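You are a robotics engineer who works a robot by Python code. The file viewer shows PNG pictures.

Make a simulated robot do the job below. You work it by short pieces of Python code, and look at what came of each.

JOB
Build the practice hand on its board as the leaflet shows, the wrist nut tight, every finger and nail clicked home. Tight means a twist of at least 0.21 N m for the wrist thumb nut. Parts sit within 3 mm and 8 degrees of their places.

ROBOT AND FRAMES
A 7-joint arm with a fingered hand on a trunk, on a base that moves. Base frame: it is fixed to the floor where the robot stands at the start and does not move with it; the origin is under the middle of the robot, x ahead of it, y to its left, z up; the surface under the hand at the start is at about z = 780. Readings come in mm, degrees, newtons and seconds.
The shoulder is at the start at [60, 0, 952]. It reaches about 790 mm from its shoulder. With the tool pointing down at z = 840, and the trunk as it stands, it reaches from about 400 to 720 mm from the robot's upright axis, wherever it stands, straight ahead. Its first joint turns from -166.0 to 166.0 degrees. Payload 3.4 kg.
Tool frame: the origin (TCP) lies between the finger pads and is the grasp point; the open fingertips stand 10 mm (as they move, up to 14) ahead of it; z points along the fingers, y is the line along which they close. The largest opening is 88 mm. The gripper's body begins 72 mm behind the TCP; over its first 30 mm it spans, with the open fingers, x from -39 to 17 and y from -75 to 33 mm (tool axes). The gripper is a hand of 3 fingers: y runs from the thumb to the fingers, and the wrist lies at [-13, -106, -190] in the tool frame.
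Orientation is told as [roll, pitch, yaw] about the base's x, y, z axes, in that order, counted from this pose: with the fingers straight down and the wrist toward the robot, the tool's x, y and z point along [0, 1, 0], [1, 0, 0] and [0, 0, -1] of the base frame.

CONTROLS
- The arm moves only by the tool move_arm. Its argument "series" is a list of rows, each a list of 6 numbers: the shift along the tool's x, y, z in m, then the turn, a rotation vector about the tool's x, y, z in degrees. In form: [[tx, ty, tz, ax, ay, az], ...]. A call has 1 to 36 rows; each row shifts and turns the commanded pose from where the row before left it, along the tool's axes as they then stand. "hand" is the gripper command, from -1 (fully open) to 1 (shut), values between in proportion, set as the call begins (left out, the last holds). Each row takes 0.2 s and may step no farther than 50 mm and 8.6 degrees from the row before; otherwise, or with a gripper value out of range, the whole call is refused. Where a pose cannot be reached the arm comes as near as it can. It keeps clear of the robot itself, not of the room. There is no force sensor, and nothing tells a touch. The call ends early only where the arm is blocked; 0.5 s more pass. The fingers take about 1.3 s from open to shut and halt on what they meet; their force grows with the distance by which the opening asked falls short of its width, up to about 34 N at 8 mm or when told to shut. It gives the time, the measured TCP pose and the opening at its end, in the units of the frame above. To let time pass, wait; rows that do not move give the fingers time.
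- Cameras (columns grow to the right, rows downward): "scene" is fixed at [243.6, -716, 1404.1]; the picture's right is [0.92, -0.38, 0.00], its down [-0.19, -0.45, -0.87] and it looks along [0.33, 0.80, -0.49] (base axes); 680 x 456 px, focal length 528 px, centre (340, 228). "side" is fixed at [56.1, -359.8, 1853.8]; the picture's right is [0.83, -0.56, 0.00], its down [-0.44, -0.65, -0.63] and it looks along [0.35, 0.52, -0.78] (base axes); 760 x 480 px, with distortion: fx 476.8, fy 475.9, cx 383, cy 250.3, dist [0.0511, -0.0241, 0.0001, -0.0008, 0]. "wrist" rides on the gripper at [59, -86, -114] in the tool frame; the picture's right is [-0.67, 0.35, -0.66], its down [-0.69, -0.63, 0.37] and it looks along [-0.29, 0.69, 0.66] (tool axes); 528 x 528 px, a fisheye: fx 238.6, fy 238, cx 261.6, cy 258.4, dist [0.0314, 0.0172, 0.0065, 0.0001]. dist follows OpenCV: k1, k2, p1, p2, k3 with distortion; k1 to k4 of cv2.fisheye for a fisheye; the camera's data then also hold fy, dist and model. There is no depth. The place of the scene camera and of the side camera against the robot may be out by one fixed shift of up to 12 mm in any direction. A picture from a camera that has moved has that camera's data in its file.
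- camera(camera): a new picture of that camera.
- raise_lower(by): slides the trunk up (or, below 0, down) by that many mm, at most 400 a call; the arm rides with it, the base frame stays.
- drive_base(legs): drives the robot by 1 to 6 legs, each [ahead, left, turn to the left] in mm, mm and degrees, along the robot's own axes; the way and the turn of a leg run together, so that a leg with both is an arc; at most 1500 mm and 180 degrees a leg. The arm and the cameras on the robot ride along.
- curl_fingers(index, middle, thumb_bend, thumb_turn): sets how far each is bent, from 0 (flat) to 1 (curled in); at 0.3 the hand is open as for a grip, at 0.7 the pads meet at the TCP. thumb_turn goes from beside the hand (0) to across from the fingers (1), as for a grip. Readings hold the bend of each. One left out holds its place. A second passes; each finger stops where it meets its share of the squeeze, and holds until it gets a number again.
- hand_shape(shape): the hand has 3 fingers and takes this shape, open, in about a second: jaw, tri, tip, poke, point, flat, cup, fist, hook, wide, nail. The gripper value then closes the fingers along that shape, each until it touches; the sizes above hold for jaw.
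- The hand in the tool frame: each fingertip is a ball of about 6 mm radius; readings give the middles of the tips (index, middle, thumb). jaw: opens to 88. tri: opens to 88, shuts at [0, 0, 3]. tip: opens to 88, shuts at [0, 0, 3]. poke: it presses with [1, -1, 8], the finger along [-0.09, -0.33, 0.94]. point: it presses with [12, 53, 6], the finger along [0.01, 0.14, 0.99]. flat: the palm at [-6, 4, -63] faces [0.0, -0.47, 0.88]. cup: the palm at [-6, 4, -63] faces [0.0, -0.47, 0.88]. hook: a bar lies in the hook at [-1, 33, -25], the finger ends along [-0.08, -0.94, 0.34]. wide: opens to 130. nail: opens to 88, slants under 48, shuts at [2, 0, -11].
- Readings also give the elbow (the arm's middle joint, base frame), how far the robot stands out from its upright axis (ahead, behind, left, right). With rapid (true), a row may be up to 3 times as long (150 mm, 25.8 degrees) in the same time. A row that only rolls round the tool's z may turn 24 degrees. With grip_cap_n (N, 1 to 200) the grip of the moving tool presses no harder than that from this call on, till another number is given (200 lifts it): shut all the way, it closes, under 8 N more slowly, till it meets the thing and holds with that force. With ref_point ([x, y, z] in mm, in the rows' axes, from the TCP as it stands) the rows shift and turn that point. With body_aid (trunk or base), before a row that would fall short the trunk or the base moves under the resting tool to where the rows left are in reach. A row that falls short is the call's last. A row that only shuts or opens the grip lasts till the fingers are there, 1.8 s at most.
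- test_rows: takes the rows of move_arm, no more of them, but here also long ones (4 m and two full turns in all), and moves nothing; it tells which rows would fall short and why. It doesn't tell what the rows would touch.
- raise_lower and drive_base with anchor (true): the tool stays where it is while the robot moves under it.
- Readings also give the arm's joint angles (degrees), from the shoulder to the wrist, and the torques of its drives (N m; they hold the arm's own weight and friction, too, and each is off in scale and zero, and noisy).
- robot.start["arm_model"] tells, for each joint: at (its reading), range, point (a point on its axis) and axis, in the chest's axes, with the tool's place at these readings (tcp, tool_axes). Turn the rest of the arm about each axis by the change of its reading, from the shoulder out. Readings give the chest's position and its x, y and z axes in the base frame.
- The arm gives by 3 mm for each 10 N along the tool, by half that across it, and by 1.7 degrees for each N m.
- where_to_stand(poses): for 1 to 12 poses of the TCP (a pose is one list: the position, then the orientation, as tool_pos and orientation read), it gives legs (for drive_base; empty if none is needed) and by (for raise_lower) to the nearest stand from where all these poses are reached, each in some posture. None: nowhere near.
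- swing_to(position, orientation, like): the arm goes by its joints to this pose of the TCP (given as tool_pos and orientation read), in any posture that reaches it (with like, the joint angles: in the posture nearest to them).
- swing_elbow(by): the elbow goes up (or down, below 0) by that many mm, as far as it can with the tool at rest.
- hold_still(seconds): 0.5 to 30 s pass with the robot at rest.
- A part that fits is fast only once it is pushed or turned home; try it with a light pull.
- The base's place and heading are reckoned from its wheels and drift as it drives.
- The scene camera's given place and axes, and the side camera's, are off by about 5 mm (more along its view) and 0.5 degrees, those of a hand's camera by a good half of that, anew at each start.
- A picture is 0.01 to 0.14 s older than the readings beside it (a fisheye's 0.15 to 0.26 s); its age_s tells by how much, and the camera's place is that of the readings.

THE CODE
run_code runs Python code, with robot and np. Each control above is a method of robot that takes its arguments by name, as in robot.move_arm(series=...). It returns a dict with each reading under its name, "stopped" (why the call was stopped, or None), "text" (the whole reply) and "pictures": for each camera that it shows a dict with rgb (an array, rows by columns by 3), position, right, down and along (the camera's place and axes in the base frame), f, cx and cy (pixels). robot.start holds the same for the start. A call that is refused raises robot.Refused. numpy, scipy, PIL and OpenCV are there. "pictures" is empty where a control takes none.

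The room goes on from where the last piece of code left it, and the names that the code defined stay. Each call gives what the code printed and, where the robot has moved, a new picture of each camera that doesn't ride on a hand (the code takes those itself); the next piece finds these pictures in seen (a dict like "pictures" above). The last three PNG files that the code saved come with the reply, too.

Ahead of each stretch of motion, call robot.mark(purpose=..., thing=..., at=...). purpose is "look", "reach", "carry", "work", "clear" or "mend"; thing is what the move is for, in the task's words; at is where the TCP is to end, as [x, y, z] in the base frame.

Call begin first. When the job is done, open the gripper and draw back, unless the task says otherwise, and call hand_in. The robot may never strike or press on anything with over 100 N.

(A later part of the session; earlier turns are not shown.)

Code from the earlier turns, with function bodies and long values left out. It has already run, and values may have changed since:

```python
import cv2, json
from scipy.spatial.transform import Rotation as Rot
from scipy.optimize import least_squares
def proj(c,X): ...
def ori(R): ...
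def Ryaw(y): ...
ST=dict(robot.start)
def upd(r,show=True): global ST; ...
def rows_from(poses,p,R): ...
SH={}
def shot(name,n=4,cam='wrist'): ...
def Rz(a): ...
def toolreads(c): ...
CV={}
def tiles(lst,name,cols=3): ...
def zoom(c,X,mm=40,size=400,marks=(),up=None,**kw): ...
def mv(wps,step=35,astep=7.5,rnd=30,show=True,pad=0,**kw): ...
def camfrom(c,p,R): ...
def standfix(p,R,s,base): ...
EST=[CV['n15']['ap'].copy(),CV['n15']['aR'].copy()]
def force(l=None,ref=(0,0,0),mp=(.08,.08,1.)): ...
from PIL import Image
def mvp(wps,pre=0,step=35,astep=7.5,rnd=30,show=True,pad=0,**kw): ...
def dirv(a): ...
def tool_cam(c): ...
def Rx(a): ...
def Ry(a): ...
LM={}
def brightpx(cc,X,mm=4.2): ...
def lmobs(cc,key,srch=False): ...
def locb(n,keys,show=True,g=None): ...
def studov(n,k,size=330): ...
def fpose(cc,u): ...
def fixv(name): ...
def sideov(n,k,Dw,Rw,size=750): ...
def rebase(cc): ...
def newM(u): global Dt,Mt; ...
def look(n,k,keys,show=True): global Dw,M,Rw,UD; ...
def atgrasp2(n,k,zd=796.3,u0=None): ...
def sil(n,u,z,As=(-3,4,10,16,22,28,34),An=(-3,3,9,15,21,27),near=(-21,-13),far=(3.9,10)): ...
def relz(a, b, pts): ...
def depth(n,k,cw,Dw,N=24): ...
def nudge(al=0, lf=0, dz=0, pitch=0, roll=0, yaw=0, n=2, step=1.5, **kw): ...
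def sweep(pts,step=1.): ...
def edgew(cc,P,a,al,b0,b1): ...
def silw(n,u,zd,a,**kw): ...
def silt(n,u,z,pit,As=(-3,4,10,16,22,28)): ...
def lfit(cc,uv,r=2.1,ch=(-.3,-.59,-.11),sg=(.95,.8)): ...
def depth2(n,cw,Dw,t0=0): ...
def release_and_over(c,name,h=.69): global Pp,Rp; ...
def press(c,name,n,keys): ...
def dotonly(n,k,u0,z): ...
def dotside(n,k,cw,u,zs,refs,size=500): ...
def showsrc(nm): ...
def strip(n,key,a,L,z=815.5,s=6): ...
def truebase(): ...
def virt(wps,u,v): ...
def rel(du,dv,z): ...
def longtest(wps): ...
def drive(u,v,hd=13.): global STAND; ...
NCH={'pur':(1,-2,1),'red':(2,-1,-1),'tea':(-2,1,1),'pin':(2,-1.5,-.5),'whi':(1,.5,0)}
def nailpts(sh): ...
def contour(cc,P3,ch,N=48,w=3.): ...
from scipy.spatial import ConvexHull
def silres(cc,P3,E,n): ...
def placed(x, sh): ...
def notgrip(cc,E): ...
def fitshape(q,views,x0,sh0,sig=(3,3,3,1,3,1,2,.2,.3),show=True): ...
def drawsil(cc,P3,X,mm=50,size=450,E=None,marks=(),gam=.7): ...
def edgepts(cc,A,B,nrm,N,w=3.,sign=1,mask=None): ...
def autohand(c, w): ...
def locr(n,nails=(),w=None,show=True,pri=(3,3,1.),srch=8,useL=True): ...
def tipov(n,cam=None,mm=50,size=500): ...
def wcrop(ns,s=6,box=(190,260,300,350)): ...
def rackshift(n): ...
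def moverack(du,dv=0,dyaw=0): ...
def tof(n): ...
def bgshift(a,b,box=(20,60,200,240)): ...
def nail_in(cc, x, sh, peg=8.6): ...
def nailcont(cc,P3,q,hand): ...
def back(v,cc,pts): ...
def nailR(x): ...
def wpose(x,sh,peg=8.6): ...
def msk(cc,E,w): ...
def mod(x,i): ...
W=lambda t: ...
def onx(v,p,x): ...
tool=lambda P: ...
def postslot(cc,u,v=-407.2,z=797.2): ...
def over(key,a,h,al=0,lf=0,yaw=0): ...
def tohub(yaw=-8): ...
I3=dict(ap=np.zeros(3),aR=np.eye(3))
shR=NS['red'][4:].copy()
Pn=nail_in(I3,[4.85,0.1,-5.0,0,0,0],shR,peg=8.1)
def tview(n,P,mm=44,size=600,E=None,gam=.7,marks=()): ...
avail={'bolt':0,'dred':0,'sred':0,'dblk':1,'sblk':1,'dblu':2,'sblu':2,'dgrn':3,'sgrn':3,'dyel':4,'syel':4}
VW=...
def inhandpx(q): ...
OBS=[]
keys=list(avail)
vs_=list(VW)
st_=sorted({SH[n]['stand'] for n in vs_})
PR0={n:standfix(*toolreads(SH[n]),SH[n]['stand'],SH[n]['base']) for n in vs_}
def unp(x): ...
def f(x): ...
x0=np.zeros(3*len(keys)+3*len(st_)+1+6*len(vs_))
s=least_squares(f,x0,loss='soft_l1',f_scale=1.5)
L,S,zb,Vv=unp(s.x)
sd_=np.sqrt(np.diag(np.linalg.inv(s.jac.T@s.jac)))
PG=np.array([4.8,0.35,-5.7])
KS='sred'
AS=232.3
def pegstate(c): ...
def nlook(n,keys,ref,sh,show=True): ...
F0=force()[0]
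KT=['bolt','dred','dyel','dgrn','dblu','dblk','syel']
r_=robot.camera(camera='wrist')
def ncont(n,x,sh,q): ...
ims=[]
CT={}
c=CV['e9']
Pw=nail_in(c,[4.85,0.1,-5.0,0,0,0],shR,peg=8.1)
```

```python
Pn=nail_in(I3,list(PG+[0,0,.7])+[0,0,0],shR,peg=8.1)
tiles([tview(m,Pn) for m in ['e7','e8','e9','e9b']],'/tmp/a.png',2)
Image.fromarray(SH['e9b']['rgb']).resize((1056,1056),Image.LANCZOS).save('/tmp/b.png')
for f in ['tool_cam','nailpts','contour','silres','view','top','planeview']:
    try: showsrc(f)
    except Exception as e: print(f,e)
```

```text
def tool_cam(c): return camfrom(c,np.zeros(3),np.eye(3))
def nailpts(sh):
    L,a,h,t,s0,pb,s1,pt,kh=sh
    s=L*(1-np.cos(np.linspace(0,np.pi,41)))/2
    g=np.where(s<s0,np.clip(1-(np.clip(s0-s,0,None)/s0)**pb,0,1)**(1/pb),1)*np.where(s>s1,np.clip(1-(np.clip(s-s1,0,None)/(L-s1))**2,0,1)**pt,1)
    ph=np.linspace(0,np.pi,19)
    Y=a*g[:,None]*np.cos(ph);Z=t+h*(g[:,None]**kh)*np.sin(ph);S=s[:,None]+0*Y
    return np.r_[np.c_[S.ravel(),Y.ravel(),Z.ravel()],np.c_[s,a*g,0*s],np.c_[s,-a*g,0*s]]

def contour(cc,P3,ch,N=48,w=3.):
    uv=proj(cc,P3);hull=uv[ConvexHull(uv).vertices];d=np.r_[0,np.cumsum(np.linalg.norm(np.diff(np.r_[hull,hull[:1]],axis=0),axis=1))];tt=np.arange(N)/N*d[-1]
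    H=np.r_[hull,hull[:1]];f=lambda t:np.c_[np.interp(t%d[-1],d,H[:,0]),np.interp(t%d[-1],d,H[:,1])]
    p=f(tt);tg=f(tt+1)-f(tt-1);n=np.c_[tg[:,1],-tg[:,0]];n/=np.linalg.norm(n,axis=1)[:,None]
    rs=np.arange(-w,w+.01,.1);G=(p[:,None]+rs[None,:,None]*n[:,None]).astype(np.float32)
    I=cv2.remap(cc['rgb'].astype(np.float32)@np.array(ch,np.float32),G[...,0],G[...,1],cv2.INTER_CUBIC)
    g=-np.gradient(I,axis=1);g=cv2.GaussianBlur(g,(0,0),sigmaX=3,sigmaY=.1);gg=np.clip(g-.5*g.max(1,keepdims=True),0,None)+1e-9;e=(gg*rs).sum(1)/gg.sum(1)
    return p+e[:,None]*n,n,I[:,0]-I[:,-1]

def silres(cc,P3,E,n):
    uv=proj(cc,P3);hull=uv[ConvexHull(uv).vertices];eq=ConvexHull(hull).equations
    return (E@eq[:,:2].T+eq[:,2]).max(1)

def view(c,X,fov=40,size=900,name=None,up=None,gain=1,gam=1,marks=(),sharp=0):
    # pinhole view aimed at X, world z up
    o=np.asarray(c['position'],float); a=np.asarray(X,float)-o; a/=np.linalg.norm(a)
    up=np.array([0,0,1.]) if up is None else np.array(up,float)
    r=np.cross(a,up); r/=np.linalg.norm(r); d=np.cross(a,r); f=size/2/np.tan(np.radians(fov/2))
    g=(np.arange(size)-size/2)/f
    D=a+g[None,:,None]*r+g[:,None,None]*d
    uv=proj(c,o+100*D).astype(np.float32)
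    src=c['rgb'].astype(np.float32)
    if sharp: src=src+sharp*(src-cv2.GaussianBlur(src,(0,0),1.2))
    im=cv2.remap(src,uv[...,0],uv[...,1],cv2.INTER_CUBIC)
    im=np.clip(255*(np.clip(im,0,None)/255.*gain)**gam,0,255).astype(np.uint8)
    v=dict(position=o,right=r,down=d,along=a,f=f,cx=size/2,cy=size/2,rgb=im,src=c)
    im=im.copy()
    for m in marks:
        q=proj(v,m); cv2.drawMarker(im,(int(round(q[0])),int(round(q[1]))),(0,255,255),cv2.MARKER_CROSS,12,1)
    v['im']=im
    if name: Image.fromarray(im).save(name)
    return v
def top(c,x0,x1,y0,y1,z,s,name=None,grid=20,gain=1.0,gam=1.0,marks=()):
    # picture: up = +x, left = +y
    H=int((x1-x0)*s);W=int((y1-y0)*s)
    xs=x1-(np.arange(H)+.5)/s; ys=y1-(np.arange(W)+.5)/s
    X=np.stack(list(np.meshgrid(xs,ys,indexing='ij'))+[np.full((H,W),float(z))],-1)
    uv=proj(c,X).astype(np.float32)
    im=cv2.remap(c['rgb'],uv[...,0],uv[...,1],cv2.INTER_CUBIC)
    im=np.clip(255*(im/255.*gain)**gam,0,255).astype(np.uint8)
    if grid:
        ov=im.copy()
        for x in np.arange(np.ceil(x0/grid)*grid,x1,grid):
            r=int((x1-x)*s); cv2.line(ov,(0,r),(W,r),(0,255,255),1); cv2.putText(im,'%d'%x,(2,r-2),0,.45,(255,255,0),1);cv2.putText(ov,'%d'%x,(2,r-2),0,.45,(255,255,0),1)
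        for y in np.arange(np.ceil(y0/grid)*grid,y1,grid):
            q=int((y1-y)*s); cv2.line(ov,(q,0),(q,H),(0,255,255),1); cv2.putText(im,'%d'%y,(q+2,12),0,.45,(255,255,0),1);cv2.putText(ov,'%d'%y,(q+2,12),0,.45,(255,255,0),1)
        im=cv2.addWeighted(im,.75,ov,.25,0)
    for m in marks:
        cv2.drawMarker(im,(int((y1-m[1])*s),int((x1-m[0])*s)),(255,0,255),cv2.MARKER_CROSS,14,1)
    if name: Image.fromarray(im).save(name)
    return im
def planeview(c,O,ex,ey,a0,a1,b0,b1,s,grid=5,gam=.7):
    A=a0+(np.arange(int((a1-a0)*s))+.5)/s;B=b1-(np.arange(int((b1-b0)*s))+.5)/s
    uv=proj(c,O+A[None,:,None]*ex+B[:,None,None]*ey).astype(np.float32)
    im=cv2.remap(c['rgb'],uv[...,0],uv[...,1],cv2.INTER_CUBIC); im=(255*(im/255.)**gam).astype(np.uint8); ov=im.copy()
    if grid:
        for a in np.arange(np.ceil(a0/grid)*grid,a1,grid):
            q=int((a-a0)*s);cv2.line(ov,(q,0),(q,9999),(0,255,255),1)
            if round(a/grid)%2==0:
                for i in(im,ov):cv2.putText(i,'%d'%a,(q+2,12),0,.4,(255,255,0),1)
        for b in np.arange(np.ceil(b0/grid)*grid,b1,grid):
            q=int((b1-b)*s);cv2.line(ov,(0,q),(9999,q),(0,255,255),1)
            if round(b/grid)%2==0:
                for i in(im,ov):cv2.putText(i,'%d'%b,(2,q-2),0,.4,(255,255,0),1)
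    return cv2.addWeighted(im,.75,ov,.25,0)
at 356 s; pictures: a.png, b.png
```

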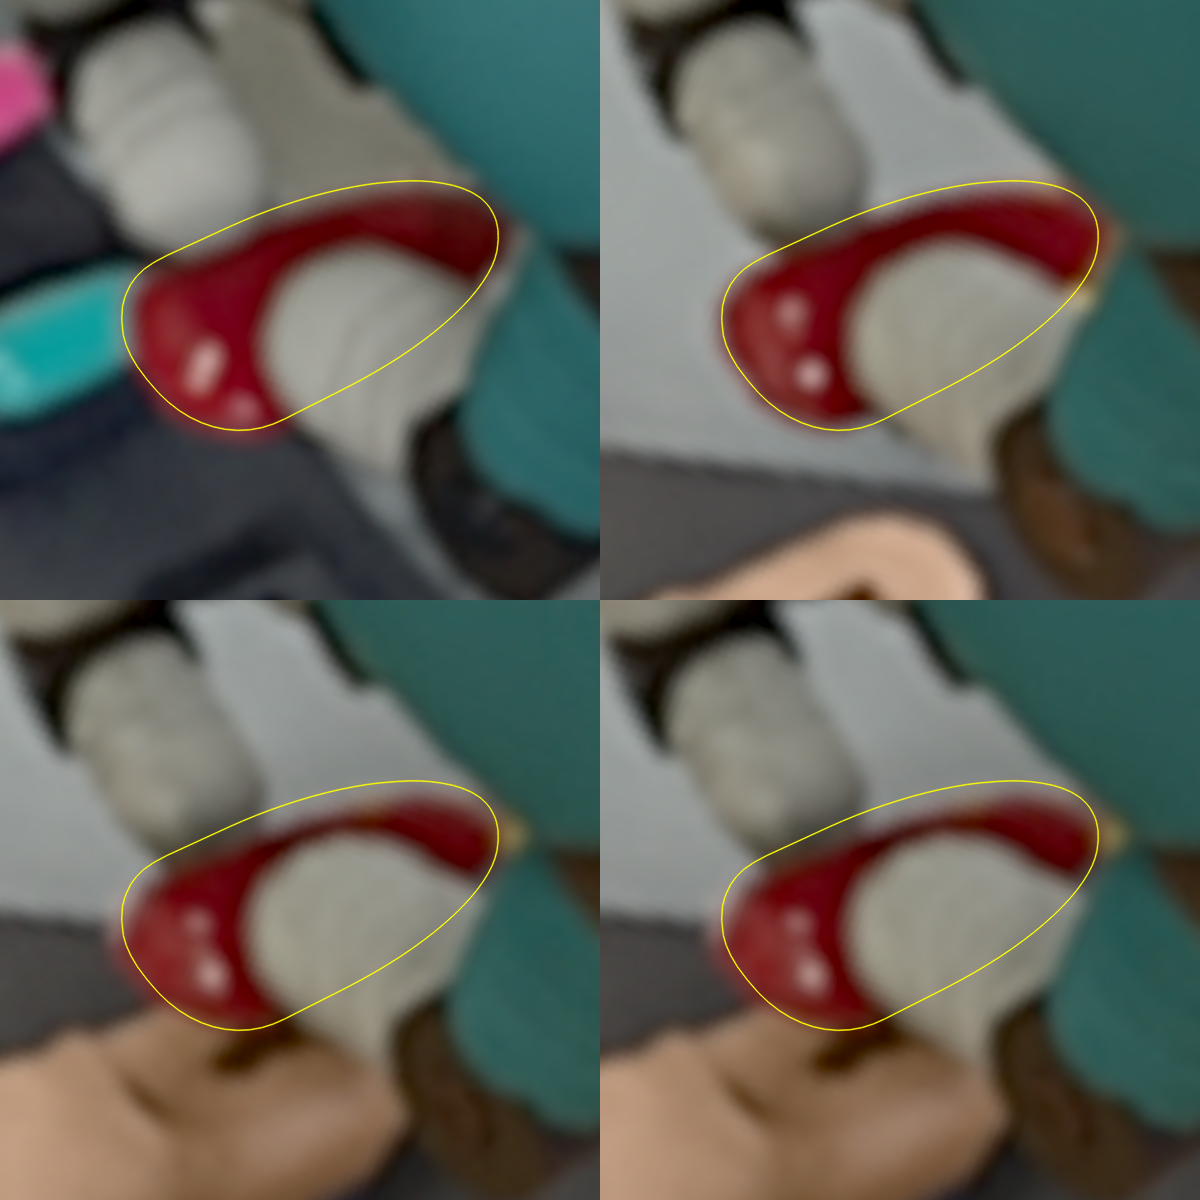

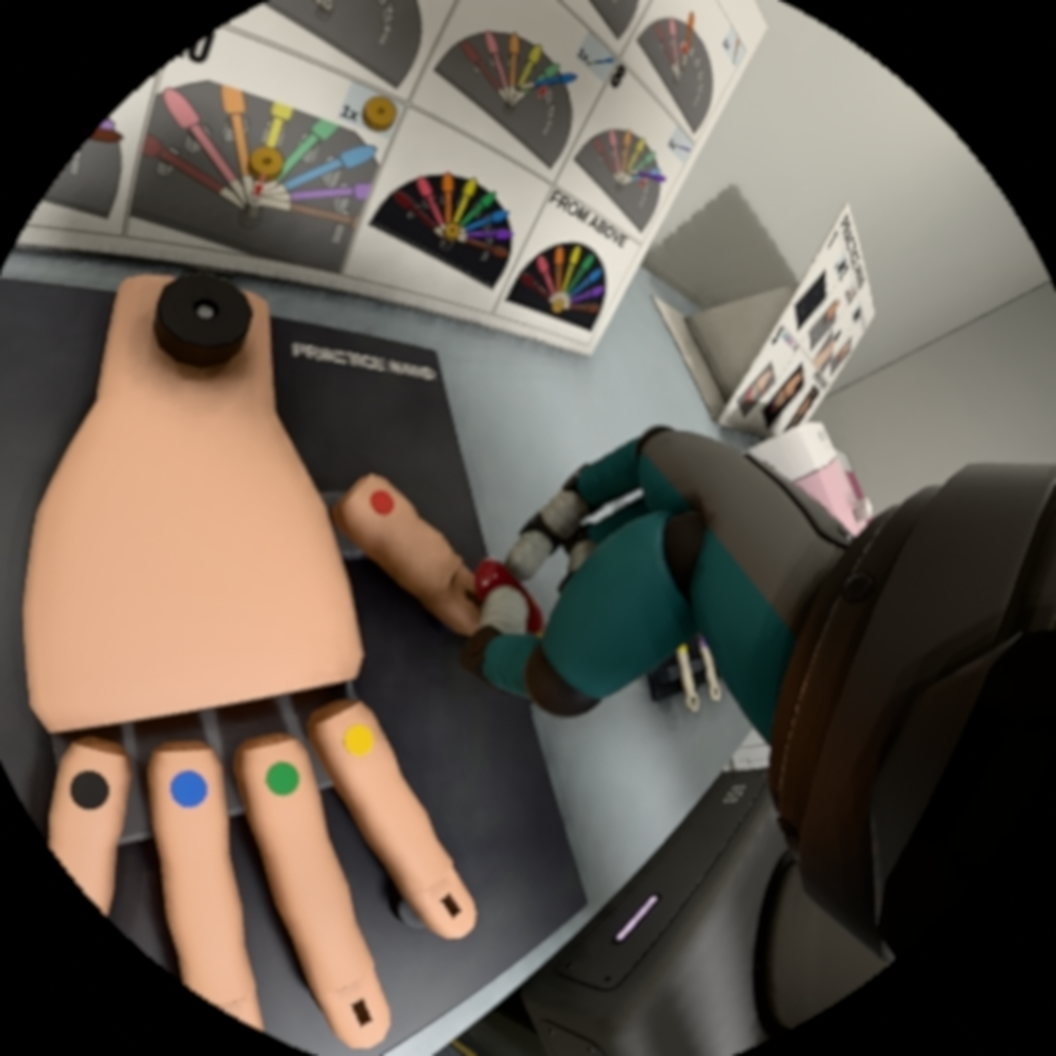

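```python
rebase(CV['e9'])
p1,R1=over(KS,AS,9.5,0,.6);p2,_=over(KS,AS,6.5,0,.6);p3,_=over(KS,AS,3.8,0,.6)
robot.mark(purpose='carry',thing='red nail',at=[float(v) for v in p3])
rows=rows_from([(p1,R1),(p2,R1),(p3,R1)],EST[0],EST[1])
r=upd(robot.move_arm(series=rows+[[0.]*6],grip_cap_n=3));EST[0]=p3.copy();EST[1]=R1.copy()
c=nlook('e10',KT,['e9'],shR)
```

```text
t 357.2 pos [325.1, 610.7, 813.0] ori [-0.1, 0.2, -38.0] w 7.7 stop None 
  q [79.0, -35.7, 116.6, 113.0, -6.7, 51.8, 97.5] base [-6.2, 328.9, 13.2] trunk [-426.0, 164.0]
e10 d [ 0.32  0.99  0.07 -0.1  -0.05 -0.07] sd [0.06 0.04 0.18] {'bolt': (0.11, 0.02), 'dred': (-0.16, -0.04), 'dyel': (0.06, 0.04), 'dgrn': (0.0, 0.03), 'dblu': (-0.06, 0.0), 'dblk': (0.01, 0.01), 'syel': (0.05, -0.22)} 
  at [322.06 611.38 813.26] [ -0.15   0.08 -37.72] vs est [-0.02 -0.47 -0.24]
peg root al 0.37 lf 0.88 h 3.54 | tip al 0.38 lf 0.88 yaw err -0.02 dF [0.14 0.19 0.08] w 7.7
at 357 s; pictures: scene, side, a.png
```

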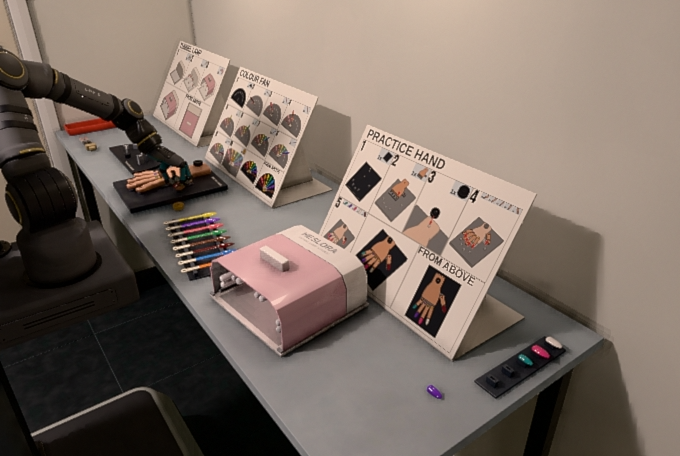

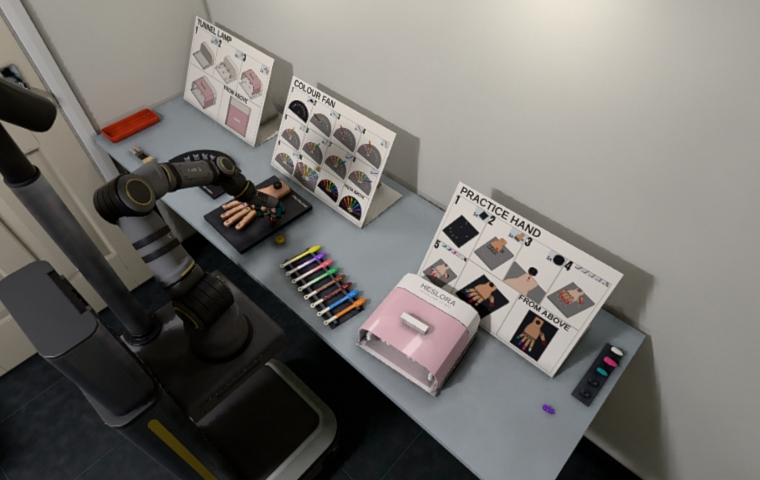

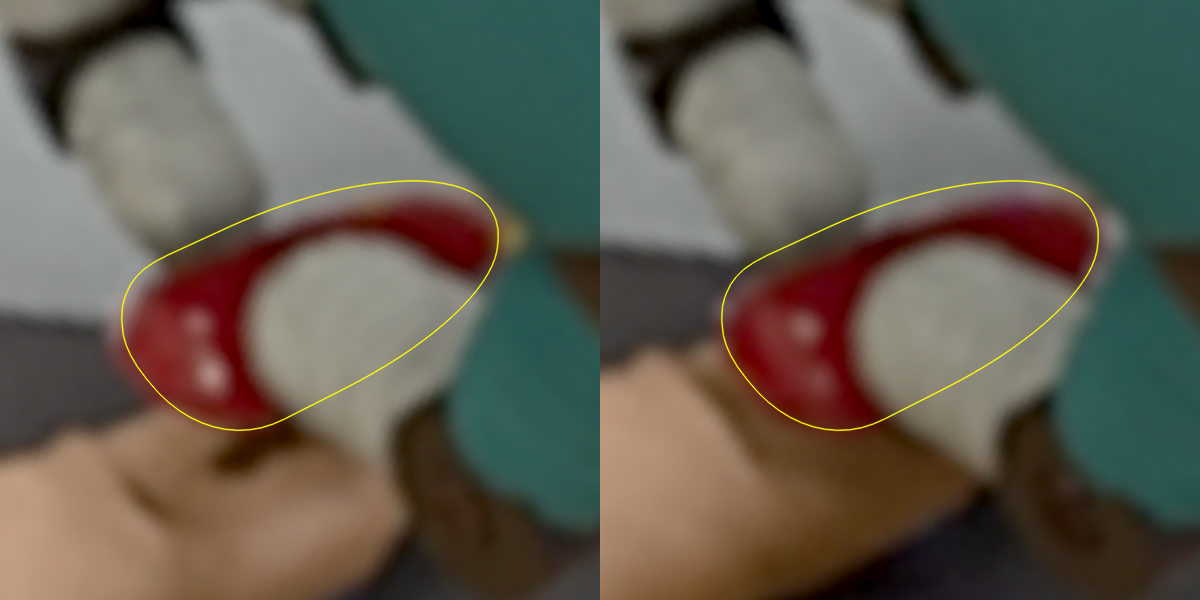

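```python
rebase(CV['e10'])
p3,R1=over(KS,AS,0.6,0.2,.6)
robot.mark(purpose='carry',thing='red nail',at=[float(v) for v in p3])
r=mv([(p3,R1)],step=1.6,pad=1)
c=nlook('e11',KT,['e10'],shR)
```

```text
t 358.0 pos [324.9, 611.6, 810.0] ori [-0.1, 0.1, -38.0] w 8.4 stop None 
  q [79.1, -36.1, 116.8, 113.1, -6.4, 51.4, 97.5] base [-6.2, 328.9, 13.2] trunk [-426.0, 164.0]
e11 d [-0.1   0.18  0.08 -0.1   0.05 -0.12] sd [0.06 0.04 0.17] {'bolt': (0.07, -0.02), 'dred': (-0.12, -0.01), 'dyel': (0.01, 0.04), 'dgrn': (0.01, 0.04), 'dblu': (-0.06, 0.0), 'dblk': (0.04, -0.0), 'syel': (0.07, -0.16)} 
  at [321.96 611.4  810.58] [ -0.17   0.07 -37.76] vs est [ 0.   -0.28  0.28]
peg root al 0.41 lf 0.79 h 0.86 | tip al 0.42 lf 0.78 yaw err -0.06 dF [-0.43  0.41 -1.37] w 8.4
at 358 s; pictures: scene, side, a.png
```

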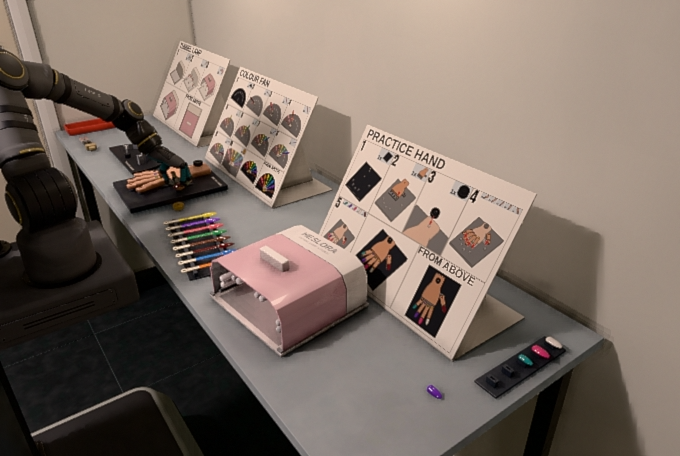

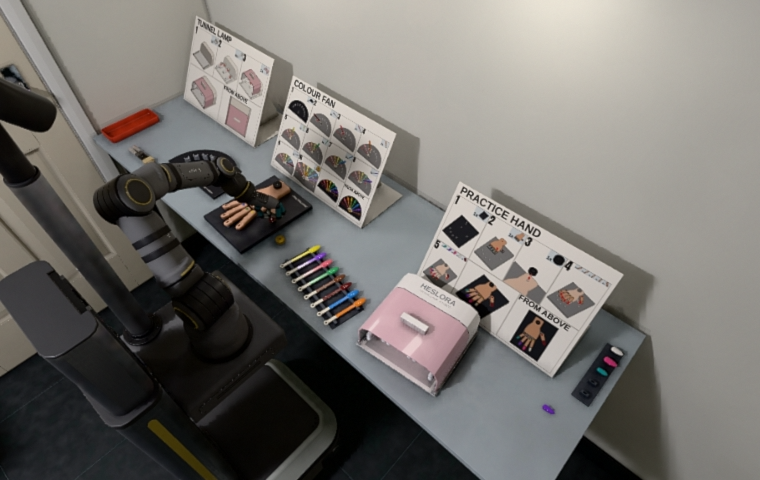

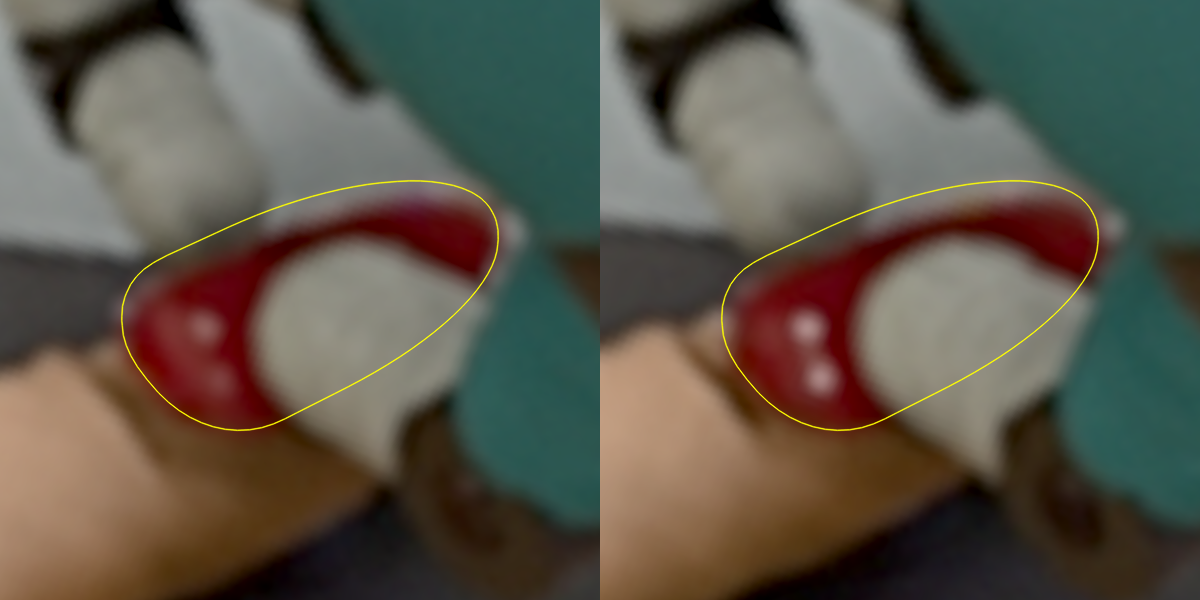

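```python
rebase(CV['e11'])
Rn=Ryaw(AS-270)
pa=LM[KS][1]+[0,0,10.]-Rn@np.array([2.,0,-5])
robot.mark(purpose='clear',thing='red nail',at=[float(v) for v in pa])
r=mvp([(EST[0]+[0,0,5],Rn),(pa,Rn)],pre=3,step=4,rnd=2,pad=1,hand=.52)
shot('e12',12);c=locb('e12',KT)
def placed_on(key,a,sh,x=(0,0,0,0,0,0),peg=8.1):
    Q=Rz(a+x[5])@Ry(-x[4])@Rx(x[3]);return LM[key][1]+x[0]*dirv(a)+x[1]*dirv(a+90)+[0,0,x[2]]+(nailpts(sh)-[peg,0,0])@Q.T
def bview(n,P,X,mm=50,size=700,gam=.7):
    v=zoom(CV[n],X,mm,size,gam=gam,sharp=.7);uv=proj(v,P);h=uv[ConvexHull(uv).vertices];im=v['im'].copy();cv2.polylines(im,[np.round(h*16).astype(np.int32)],True,(255,255,0),1,cv2.LINE_AA,4);return [v['im'],im]
Pn=placed_on(KS,AS,shR,(0,0,-.7,0,0,0));tiles(bview('e12',Pn,Pn.mean(0)),'/tmp/a.png',2)
```

```text
t 360.7 pos [325.0, 615.5, 818.9] ori [0.3, 0.2, -38.0] w 22.7 stop None 
  q [79.1, -34.9, 116.8, 112.3, -7.5, 52.5, 98.1] base [-6.2, 328.9, 13.2] trunk [-426.0, 164.0]
e12 d [-0.02 -0.63 -1.53 -0.06 -0.02 -0.08] sd [0.06 0.04 0.17] {'bolt': (0.03, -0.02), 'dred': (-0.1, -0.04), 'dyel': (0.1, 0.09), 'dgrn': (-0.06, -0.01), 'dblu': (-0.02, 0.01), 'dblk': (0.04, -0.03), 'syel': (0.05, -0.04)} 
  at [322.89 614.05 817.56] [  0.29   0.09 -37.74] vs est [-0.7  -0.17 -2.85]
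at 361 s; pictures: scene, side, a.png
```

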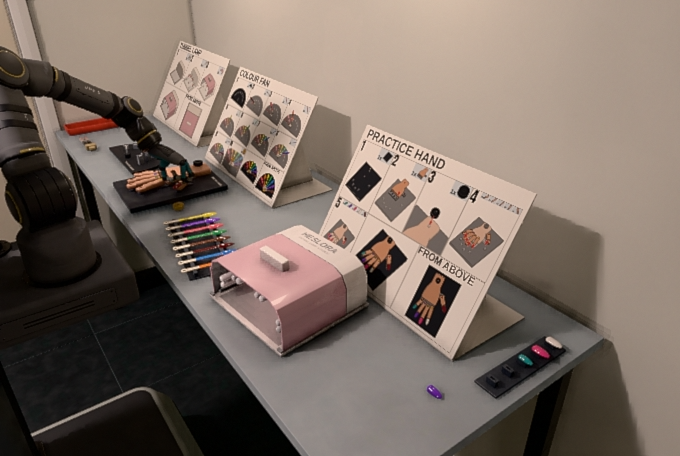

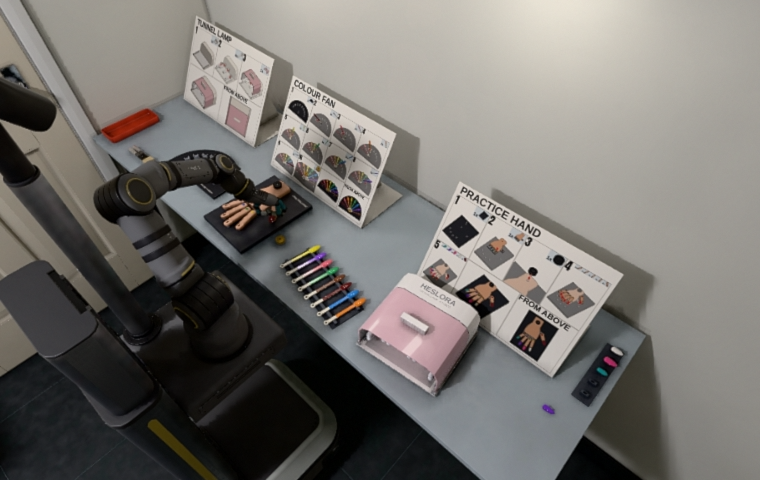

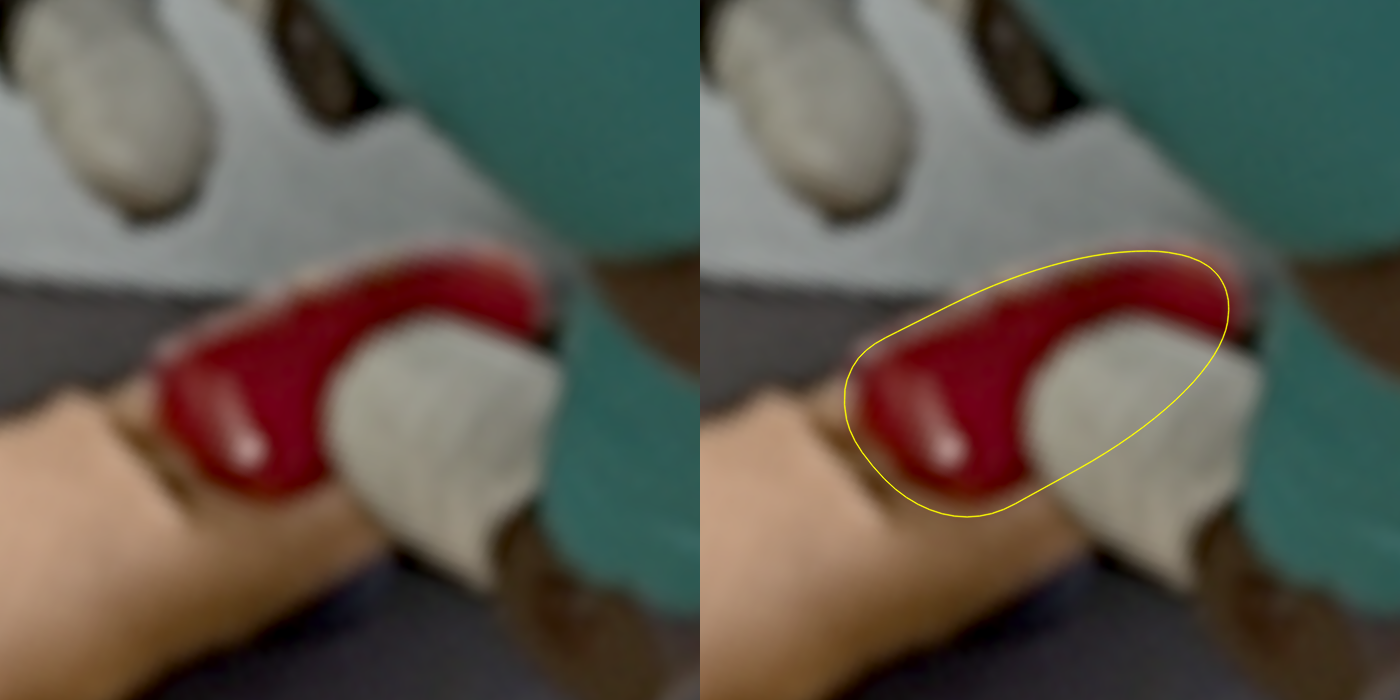

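```python
rebase(CV['e12']);F0=force()[0]
pp=LM[KS][1]+[0,0,5.4-4.5]-Rn@np.array([2.,0,-5])+.5*dirv(AS)
robot.mark(purpose='work',thing='red nail',at=[float(v) for v in pp])
up=pp.copy();up[2]=EST[0][2]+2
rows=rows_from([(up,Rn),(up,Rn),(up,Rn),(up+(pp-up)*.4,Rn),(up+(pp-up)*.75,Rn),(pp,Rn),(pp,Rn)],EST[0],EST[1])
r=upd(robot.move_arm(series=rows,hand=1,grip_cap_n=20));EST[0]=pp.copy();EST[1]=Rn.copy()
shot('e13',12);c=locb('e13',KT);print(force()[0]-F0,ST['fingertips'])
tiles(bview('e13',Pn,Pn.mean(0)),'/tmp/a.png',2)
```

```text
t 362.7 pos [328.0, 615.3, 814.8] ori [0.0, -0.2, -38.1] w 0.1 stop None 
  q [79.8, -36.0, 117.3, 112.0, -6.9, 52.2, 97.8] base [-6.2, 328.9, 13.2] trunk [-426.0, 164.0]
e13 d [-0.44  0.35 -0.58 -0.08  0.04 -0.07] sd [0.05 0.04 0.16] {'bolt': (0.02, -0.04), 'dred': (-0.07, 0.02), 'dyel': (0.04, 0.03), 'dgrn': (-0.02, 0.02), 'dblu': (-0.02, 0.02), 'dblk': (0.03, -0.03), 'syel': (0.05, -0.12)} 
  at [324.08 614.46 814.66] [ -0.05  -0.2  -37.78] vs est [0.8  0.64 3.36]
[ 0.77 -0.79 -6.89 -0.04 -0.07  0.02] [[3.9, 1.7, -11.1], [-6.8, -3.7, -43.2], [2.9, -6.1, -11.7]]
at 363 s; pictures: scene, side, a.png
```

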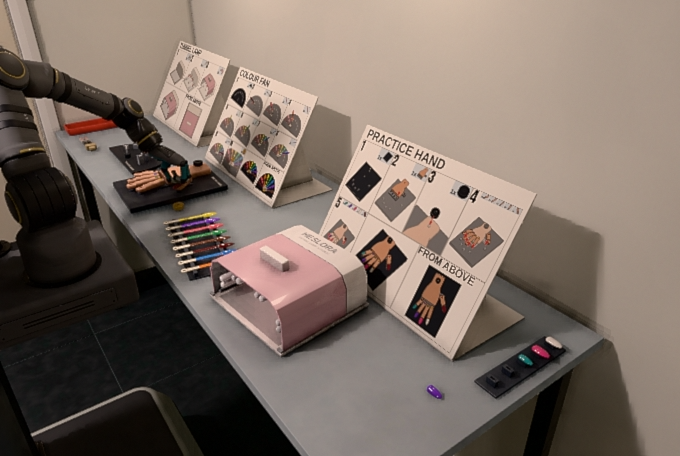

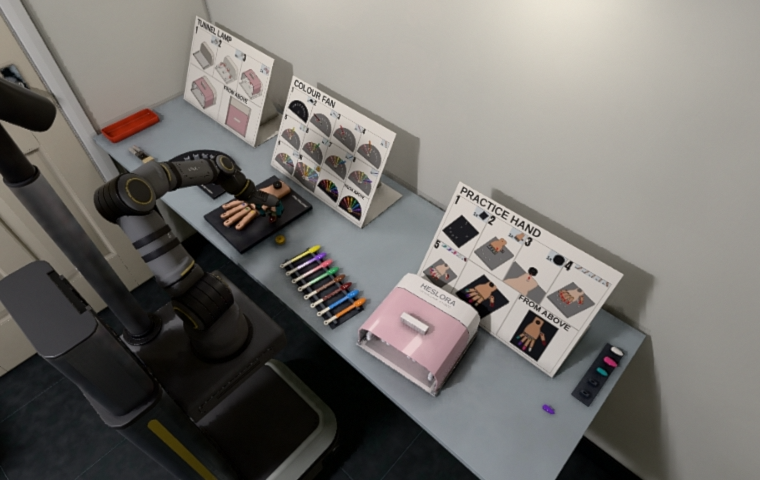

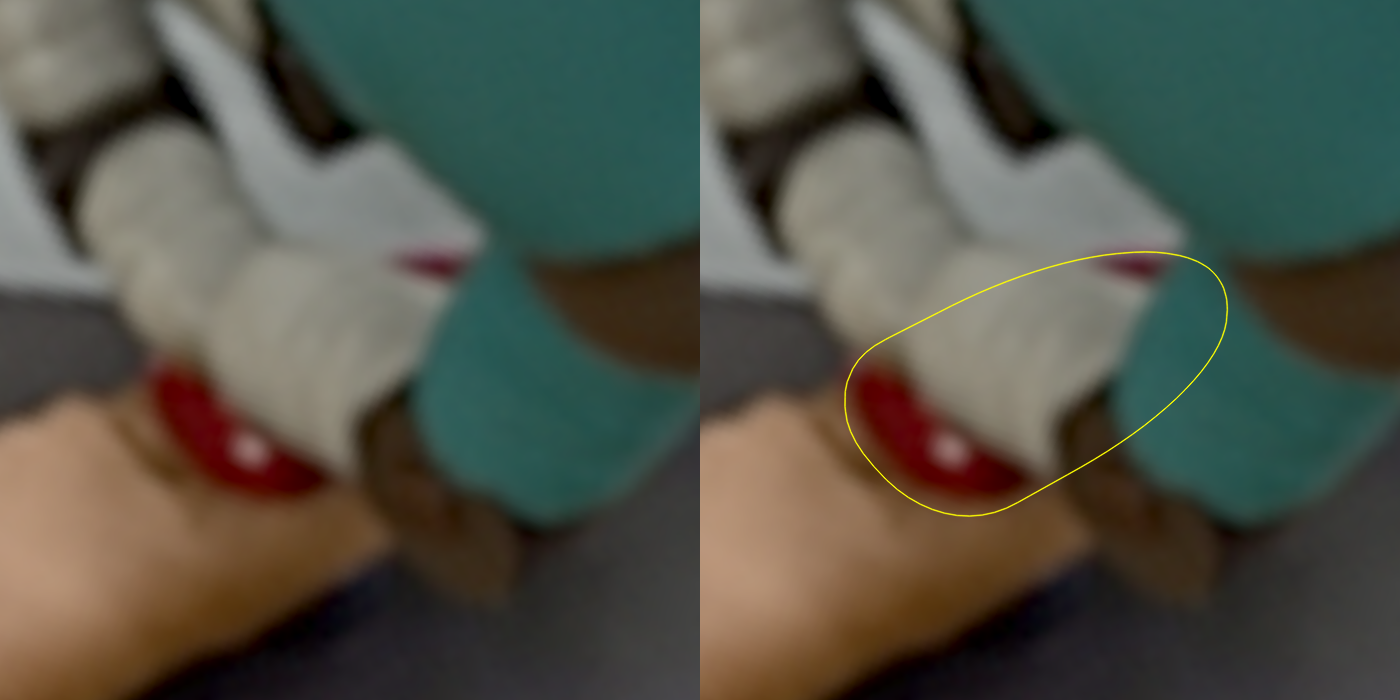

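```python
p2=EST[0]+[0,0,-3.5]
robot.mark(purpose='work',thing='red nail',at=[float(v) for v in p2])
r=mv([(p2,Rn)],step=2,pad=1)
shot('e14',12);c=locb('e14',KT);print(force()[0]-F0,ST['fingertips'])
tiles([bview('e13',Pn,Pn.mean(0))[1],bview('e14',Pn,Pn.mean(0))[1]],'/tmp/a.png',2)
```

```text
t 363.6 pos [328.1, 615.2, 814.4] ori [0.1, -0.3, -38.1] w 0.1 stop None 
  q [79.8, -36.2, 117.3, 112.0, -6.8, 52.0, 97.8] base [-6.2, 328.9, 13.2] trunk [-426.0, 164.0]
e14 d [-0.46  0.5  -0.36 -0.12  0.03 -0.03] sd [0.05 0.04 0.17] {'bolt': (0.07, -0.03), 'dred': (-0.13, -0.0), 'dyel': (0.04, 0.03), 'dgrn': (-0.04, 0.04), 'dblu': (-0.03, 0.02), 'dblk': (0.04, -0.02), 'syel': (0.08, -0.12)} 
  at [324.16 614.49 814.48] [  0.03  -0.29 -37.73] vs est [0.88 0.67 6.68]
[  1.29  -1.26 -14.03  -0.06  -0.09   0.07] [[4.3, 1.9, -12.6], [-6.9, -2.4, -48.5], [2.9, -6.1, -11.7]]
at 364 s; pictures: scene, side, a.png
```

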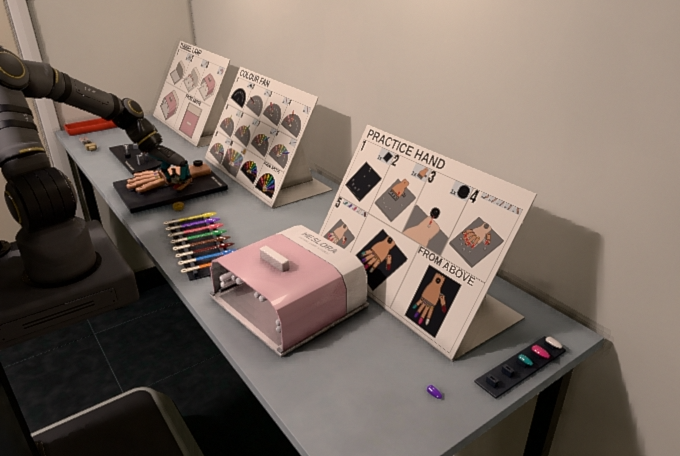

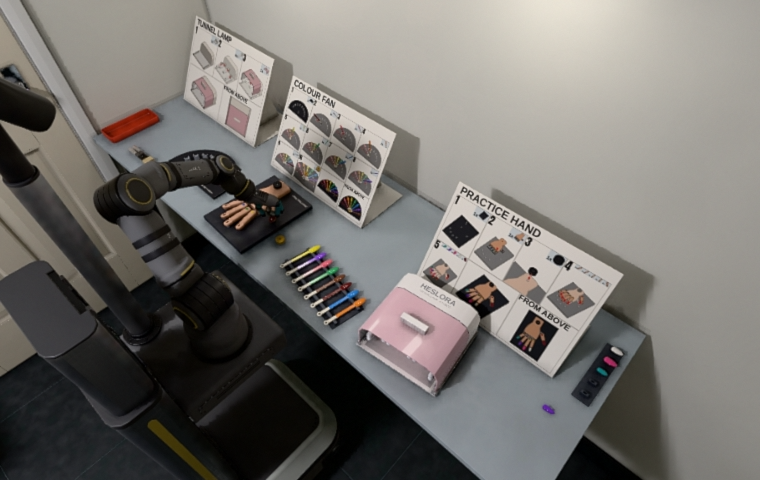

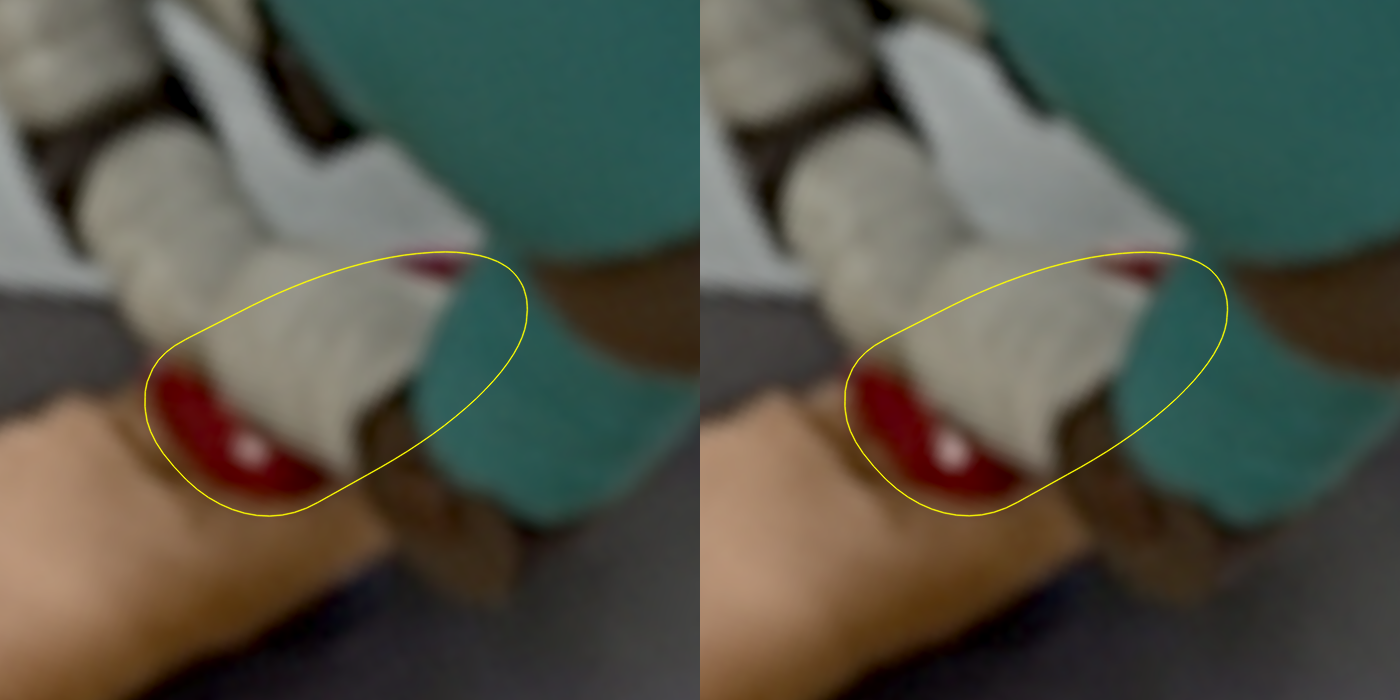

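```python
cmd=EST[0].copy();rebase(CV['e14']);EST[0][2]=cmd[2]+.6   # commanded height while the arm is loaded
pg=LM[KS][1]+9.5*dirv(AS)-Rn@np.array([2.5,-.5,0]);pg[2]=807.7
robot.mark(purpose='reach',thing='red nail',at=[float(v) for v in pg])
a=EST[0].copy();a[2]=817;b=pg.copy();b[2]=816
r=mv([(a,Rn),(b,Rn),(pg,Rn)],step=6,rnd=3,pad=1,hand=.58,grip_cap_n=4)
shot('e15',12);c=locb('e15',KT);F0=force()[0];print(F0,ST['fingertips'])
tiles(bview('e15',Pn,Pn.mean(0)),'/tmp/a.png',2)
```

```text
t 365.4 pos [321.0, 606.1, 807.6] ori [-0.1, -0.2, -38.1] w 19.3 stop None 
  q [77.6, -35.6, 116.1, 115.0, -7.0, 50.7, 98.6] base [-6.2, 328.9, 13.2] trunk [-426.0, 164.0]
e15 d [-0.24  0.29  0.26 -0.13 -0.05 -0.02] sd [0.06 0.04 0.19] {'bolt': (0.16, 0.02), 'dred': (-0.22, -0.06), 'dyel': (0.06, 0.01), 'dgrn': (-0.02, 0.03), 'dblu': (-0.05, -0.0), 'dblk': (0.02, 0.04), 'syel': (0.03, -0.13)} 
  at [317.3  605.98 808.77] [ -0.14  -0.28 -37.75] vs est [-0.57 -0.01  1.07]
[ 0.78 -0.17 -1.66  0.    0.04 -0.02] [[2.2, 16.3, -10.4], [-6.6, -2.7, -39.9], [2.6, -16.0, -10.7]]
at 365 s; pictures: scene, side, a.png
```

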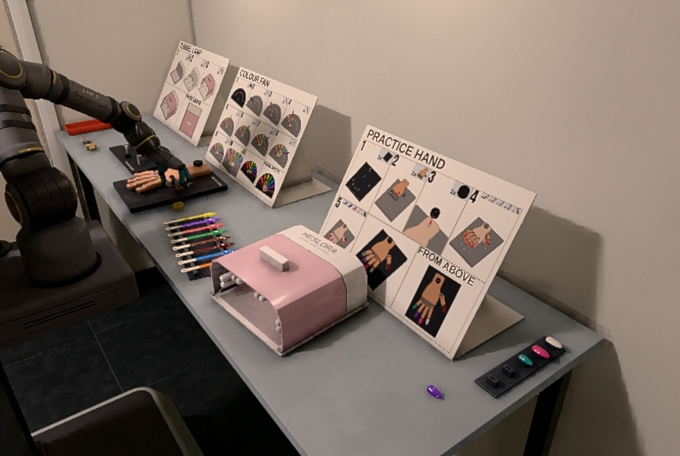

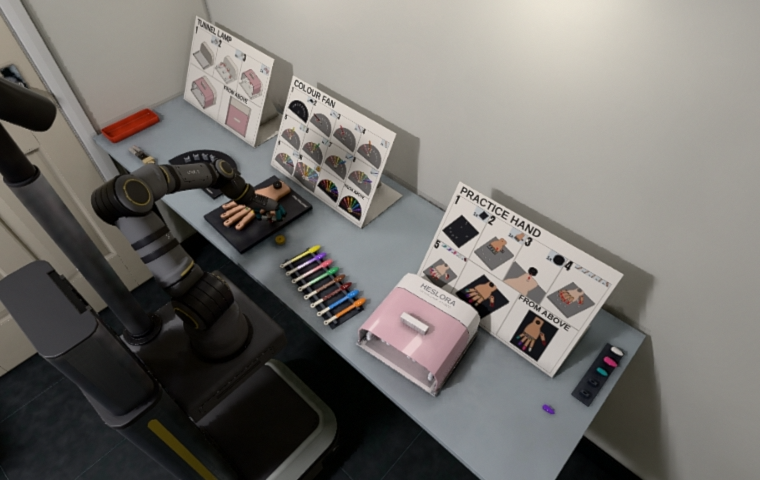

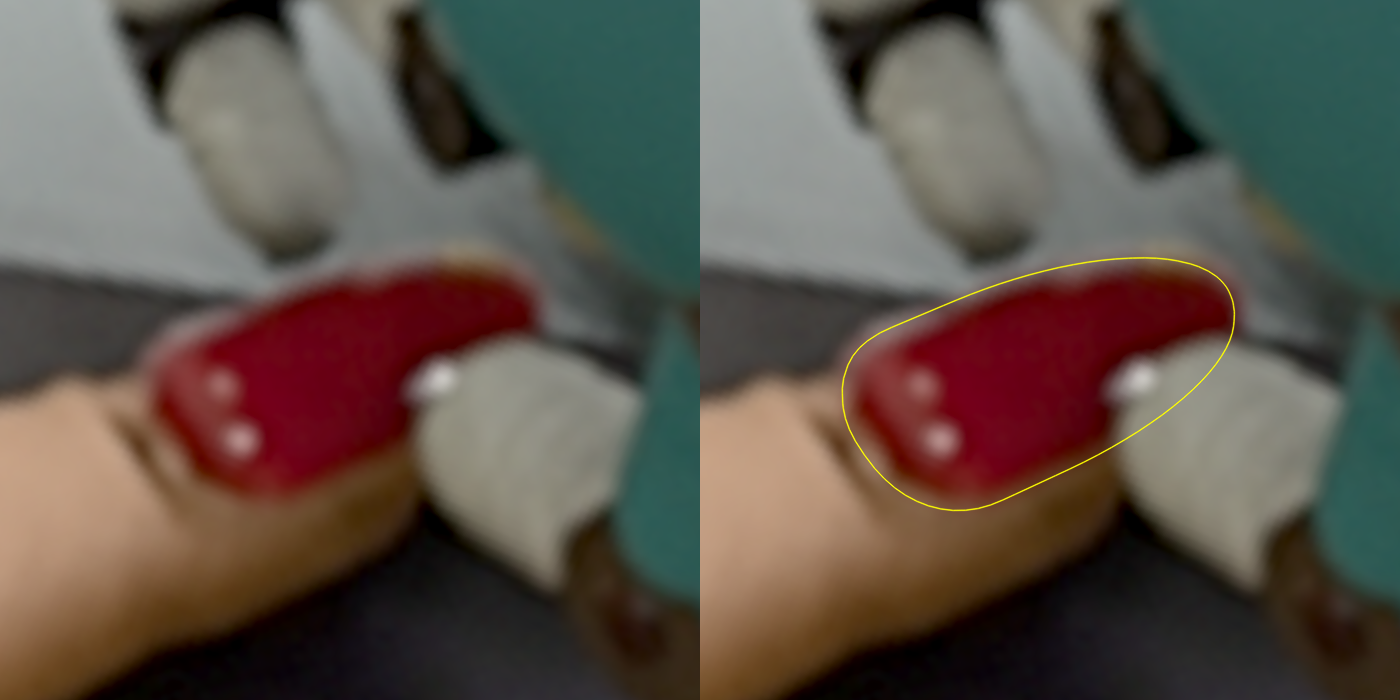

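```python
rebase(CV['e15']);p0=EST[0].copy()
pu=p0+[0,0,7.5]
robot.mark(purpose='work',thing='red nail',at=[float(v) for v in pu])
W=[p0+[0,0,-.7]]*4+[p0+[0,0,z] for z in(1.5,3.5,5.5,7.5,7.5)]
r=upd(robot.move_arm(series=rows_from([(w,Rn) for w in W],EST[0],EST[1]),hand=1,grip_cap_n=4));EST[0]=pu.copy();EST[1]=Rn.copy()
shot('e16',12);c=locb('e16',KT);print(force()[0]-F0,ST['fingertips'])
tiles([bview('e15',Pn,Pn.mean(0))[1],bview('e16',Pn,Pn.mean(0))[1]],'/tmp/a.png',2)
```

```text
t 367.4 pos [319.6, 606.4, 815.4] ori [0.3, 0.3, -38.0] w 9.6 stop None 
  q [77.3, -33.3, 115.7, 115.1, -8.7, 51.5, 99.1] base [-6.2, 328.9, 13.2] trunk [-426.0, 164.0]
e16 d [ 1.39  0.62 -0.94 -0.12 -0.04 -0.07] sd [0.06 0.04 0.19] {'bolt': (0.13, 0.02), 'dred': (-0.15, -0.07), 'dyel': (0.11, -0.01), 'dgrn': (-0.05, 0.05), 'dblu': (-0.1, 0.01), 'dblk': (0.03, 0.03), 'syel': (0.04, -0.15)} 
  at [318.07 605.96 815.08] [  0.23   0.26 -37.76] vs est [ 0.78 -0.03 -1.19]
[-0.78 -0.19  1.93  0.01 -0.07 -0.04] [[3.7, 8.9, -11.1], [-7.0, -2.3, -46.6], [1.7, -12.9, -12.2]]
at 367 s; pictures: scene, side, a.png
```

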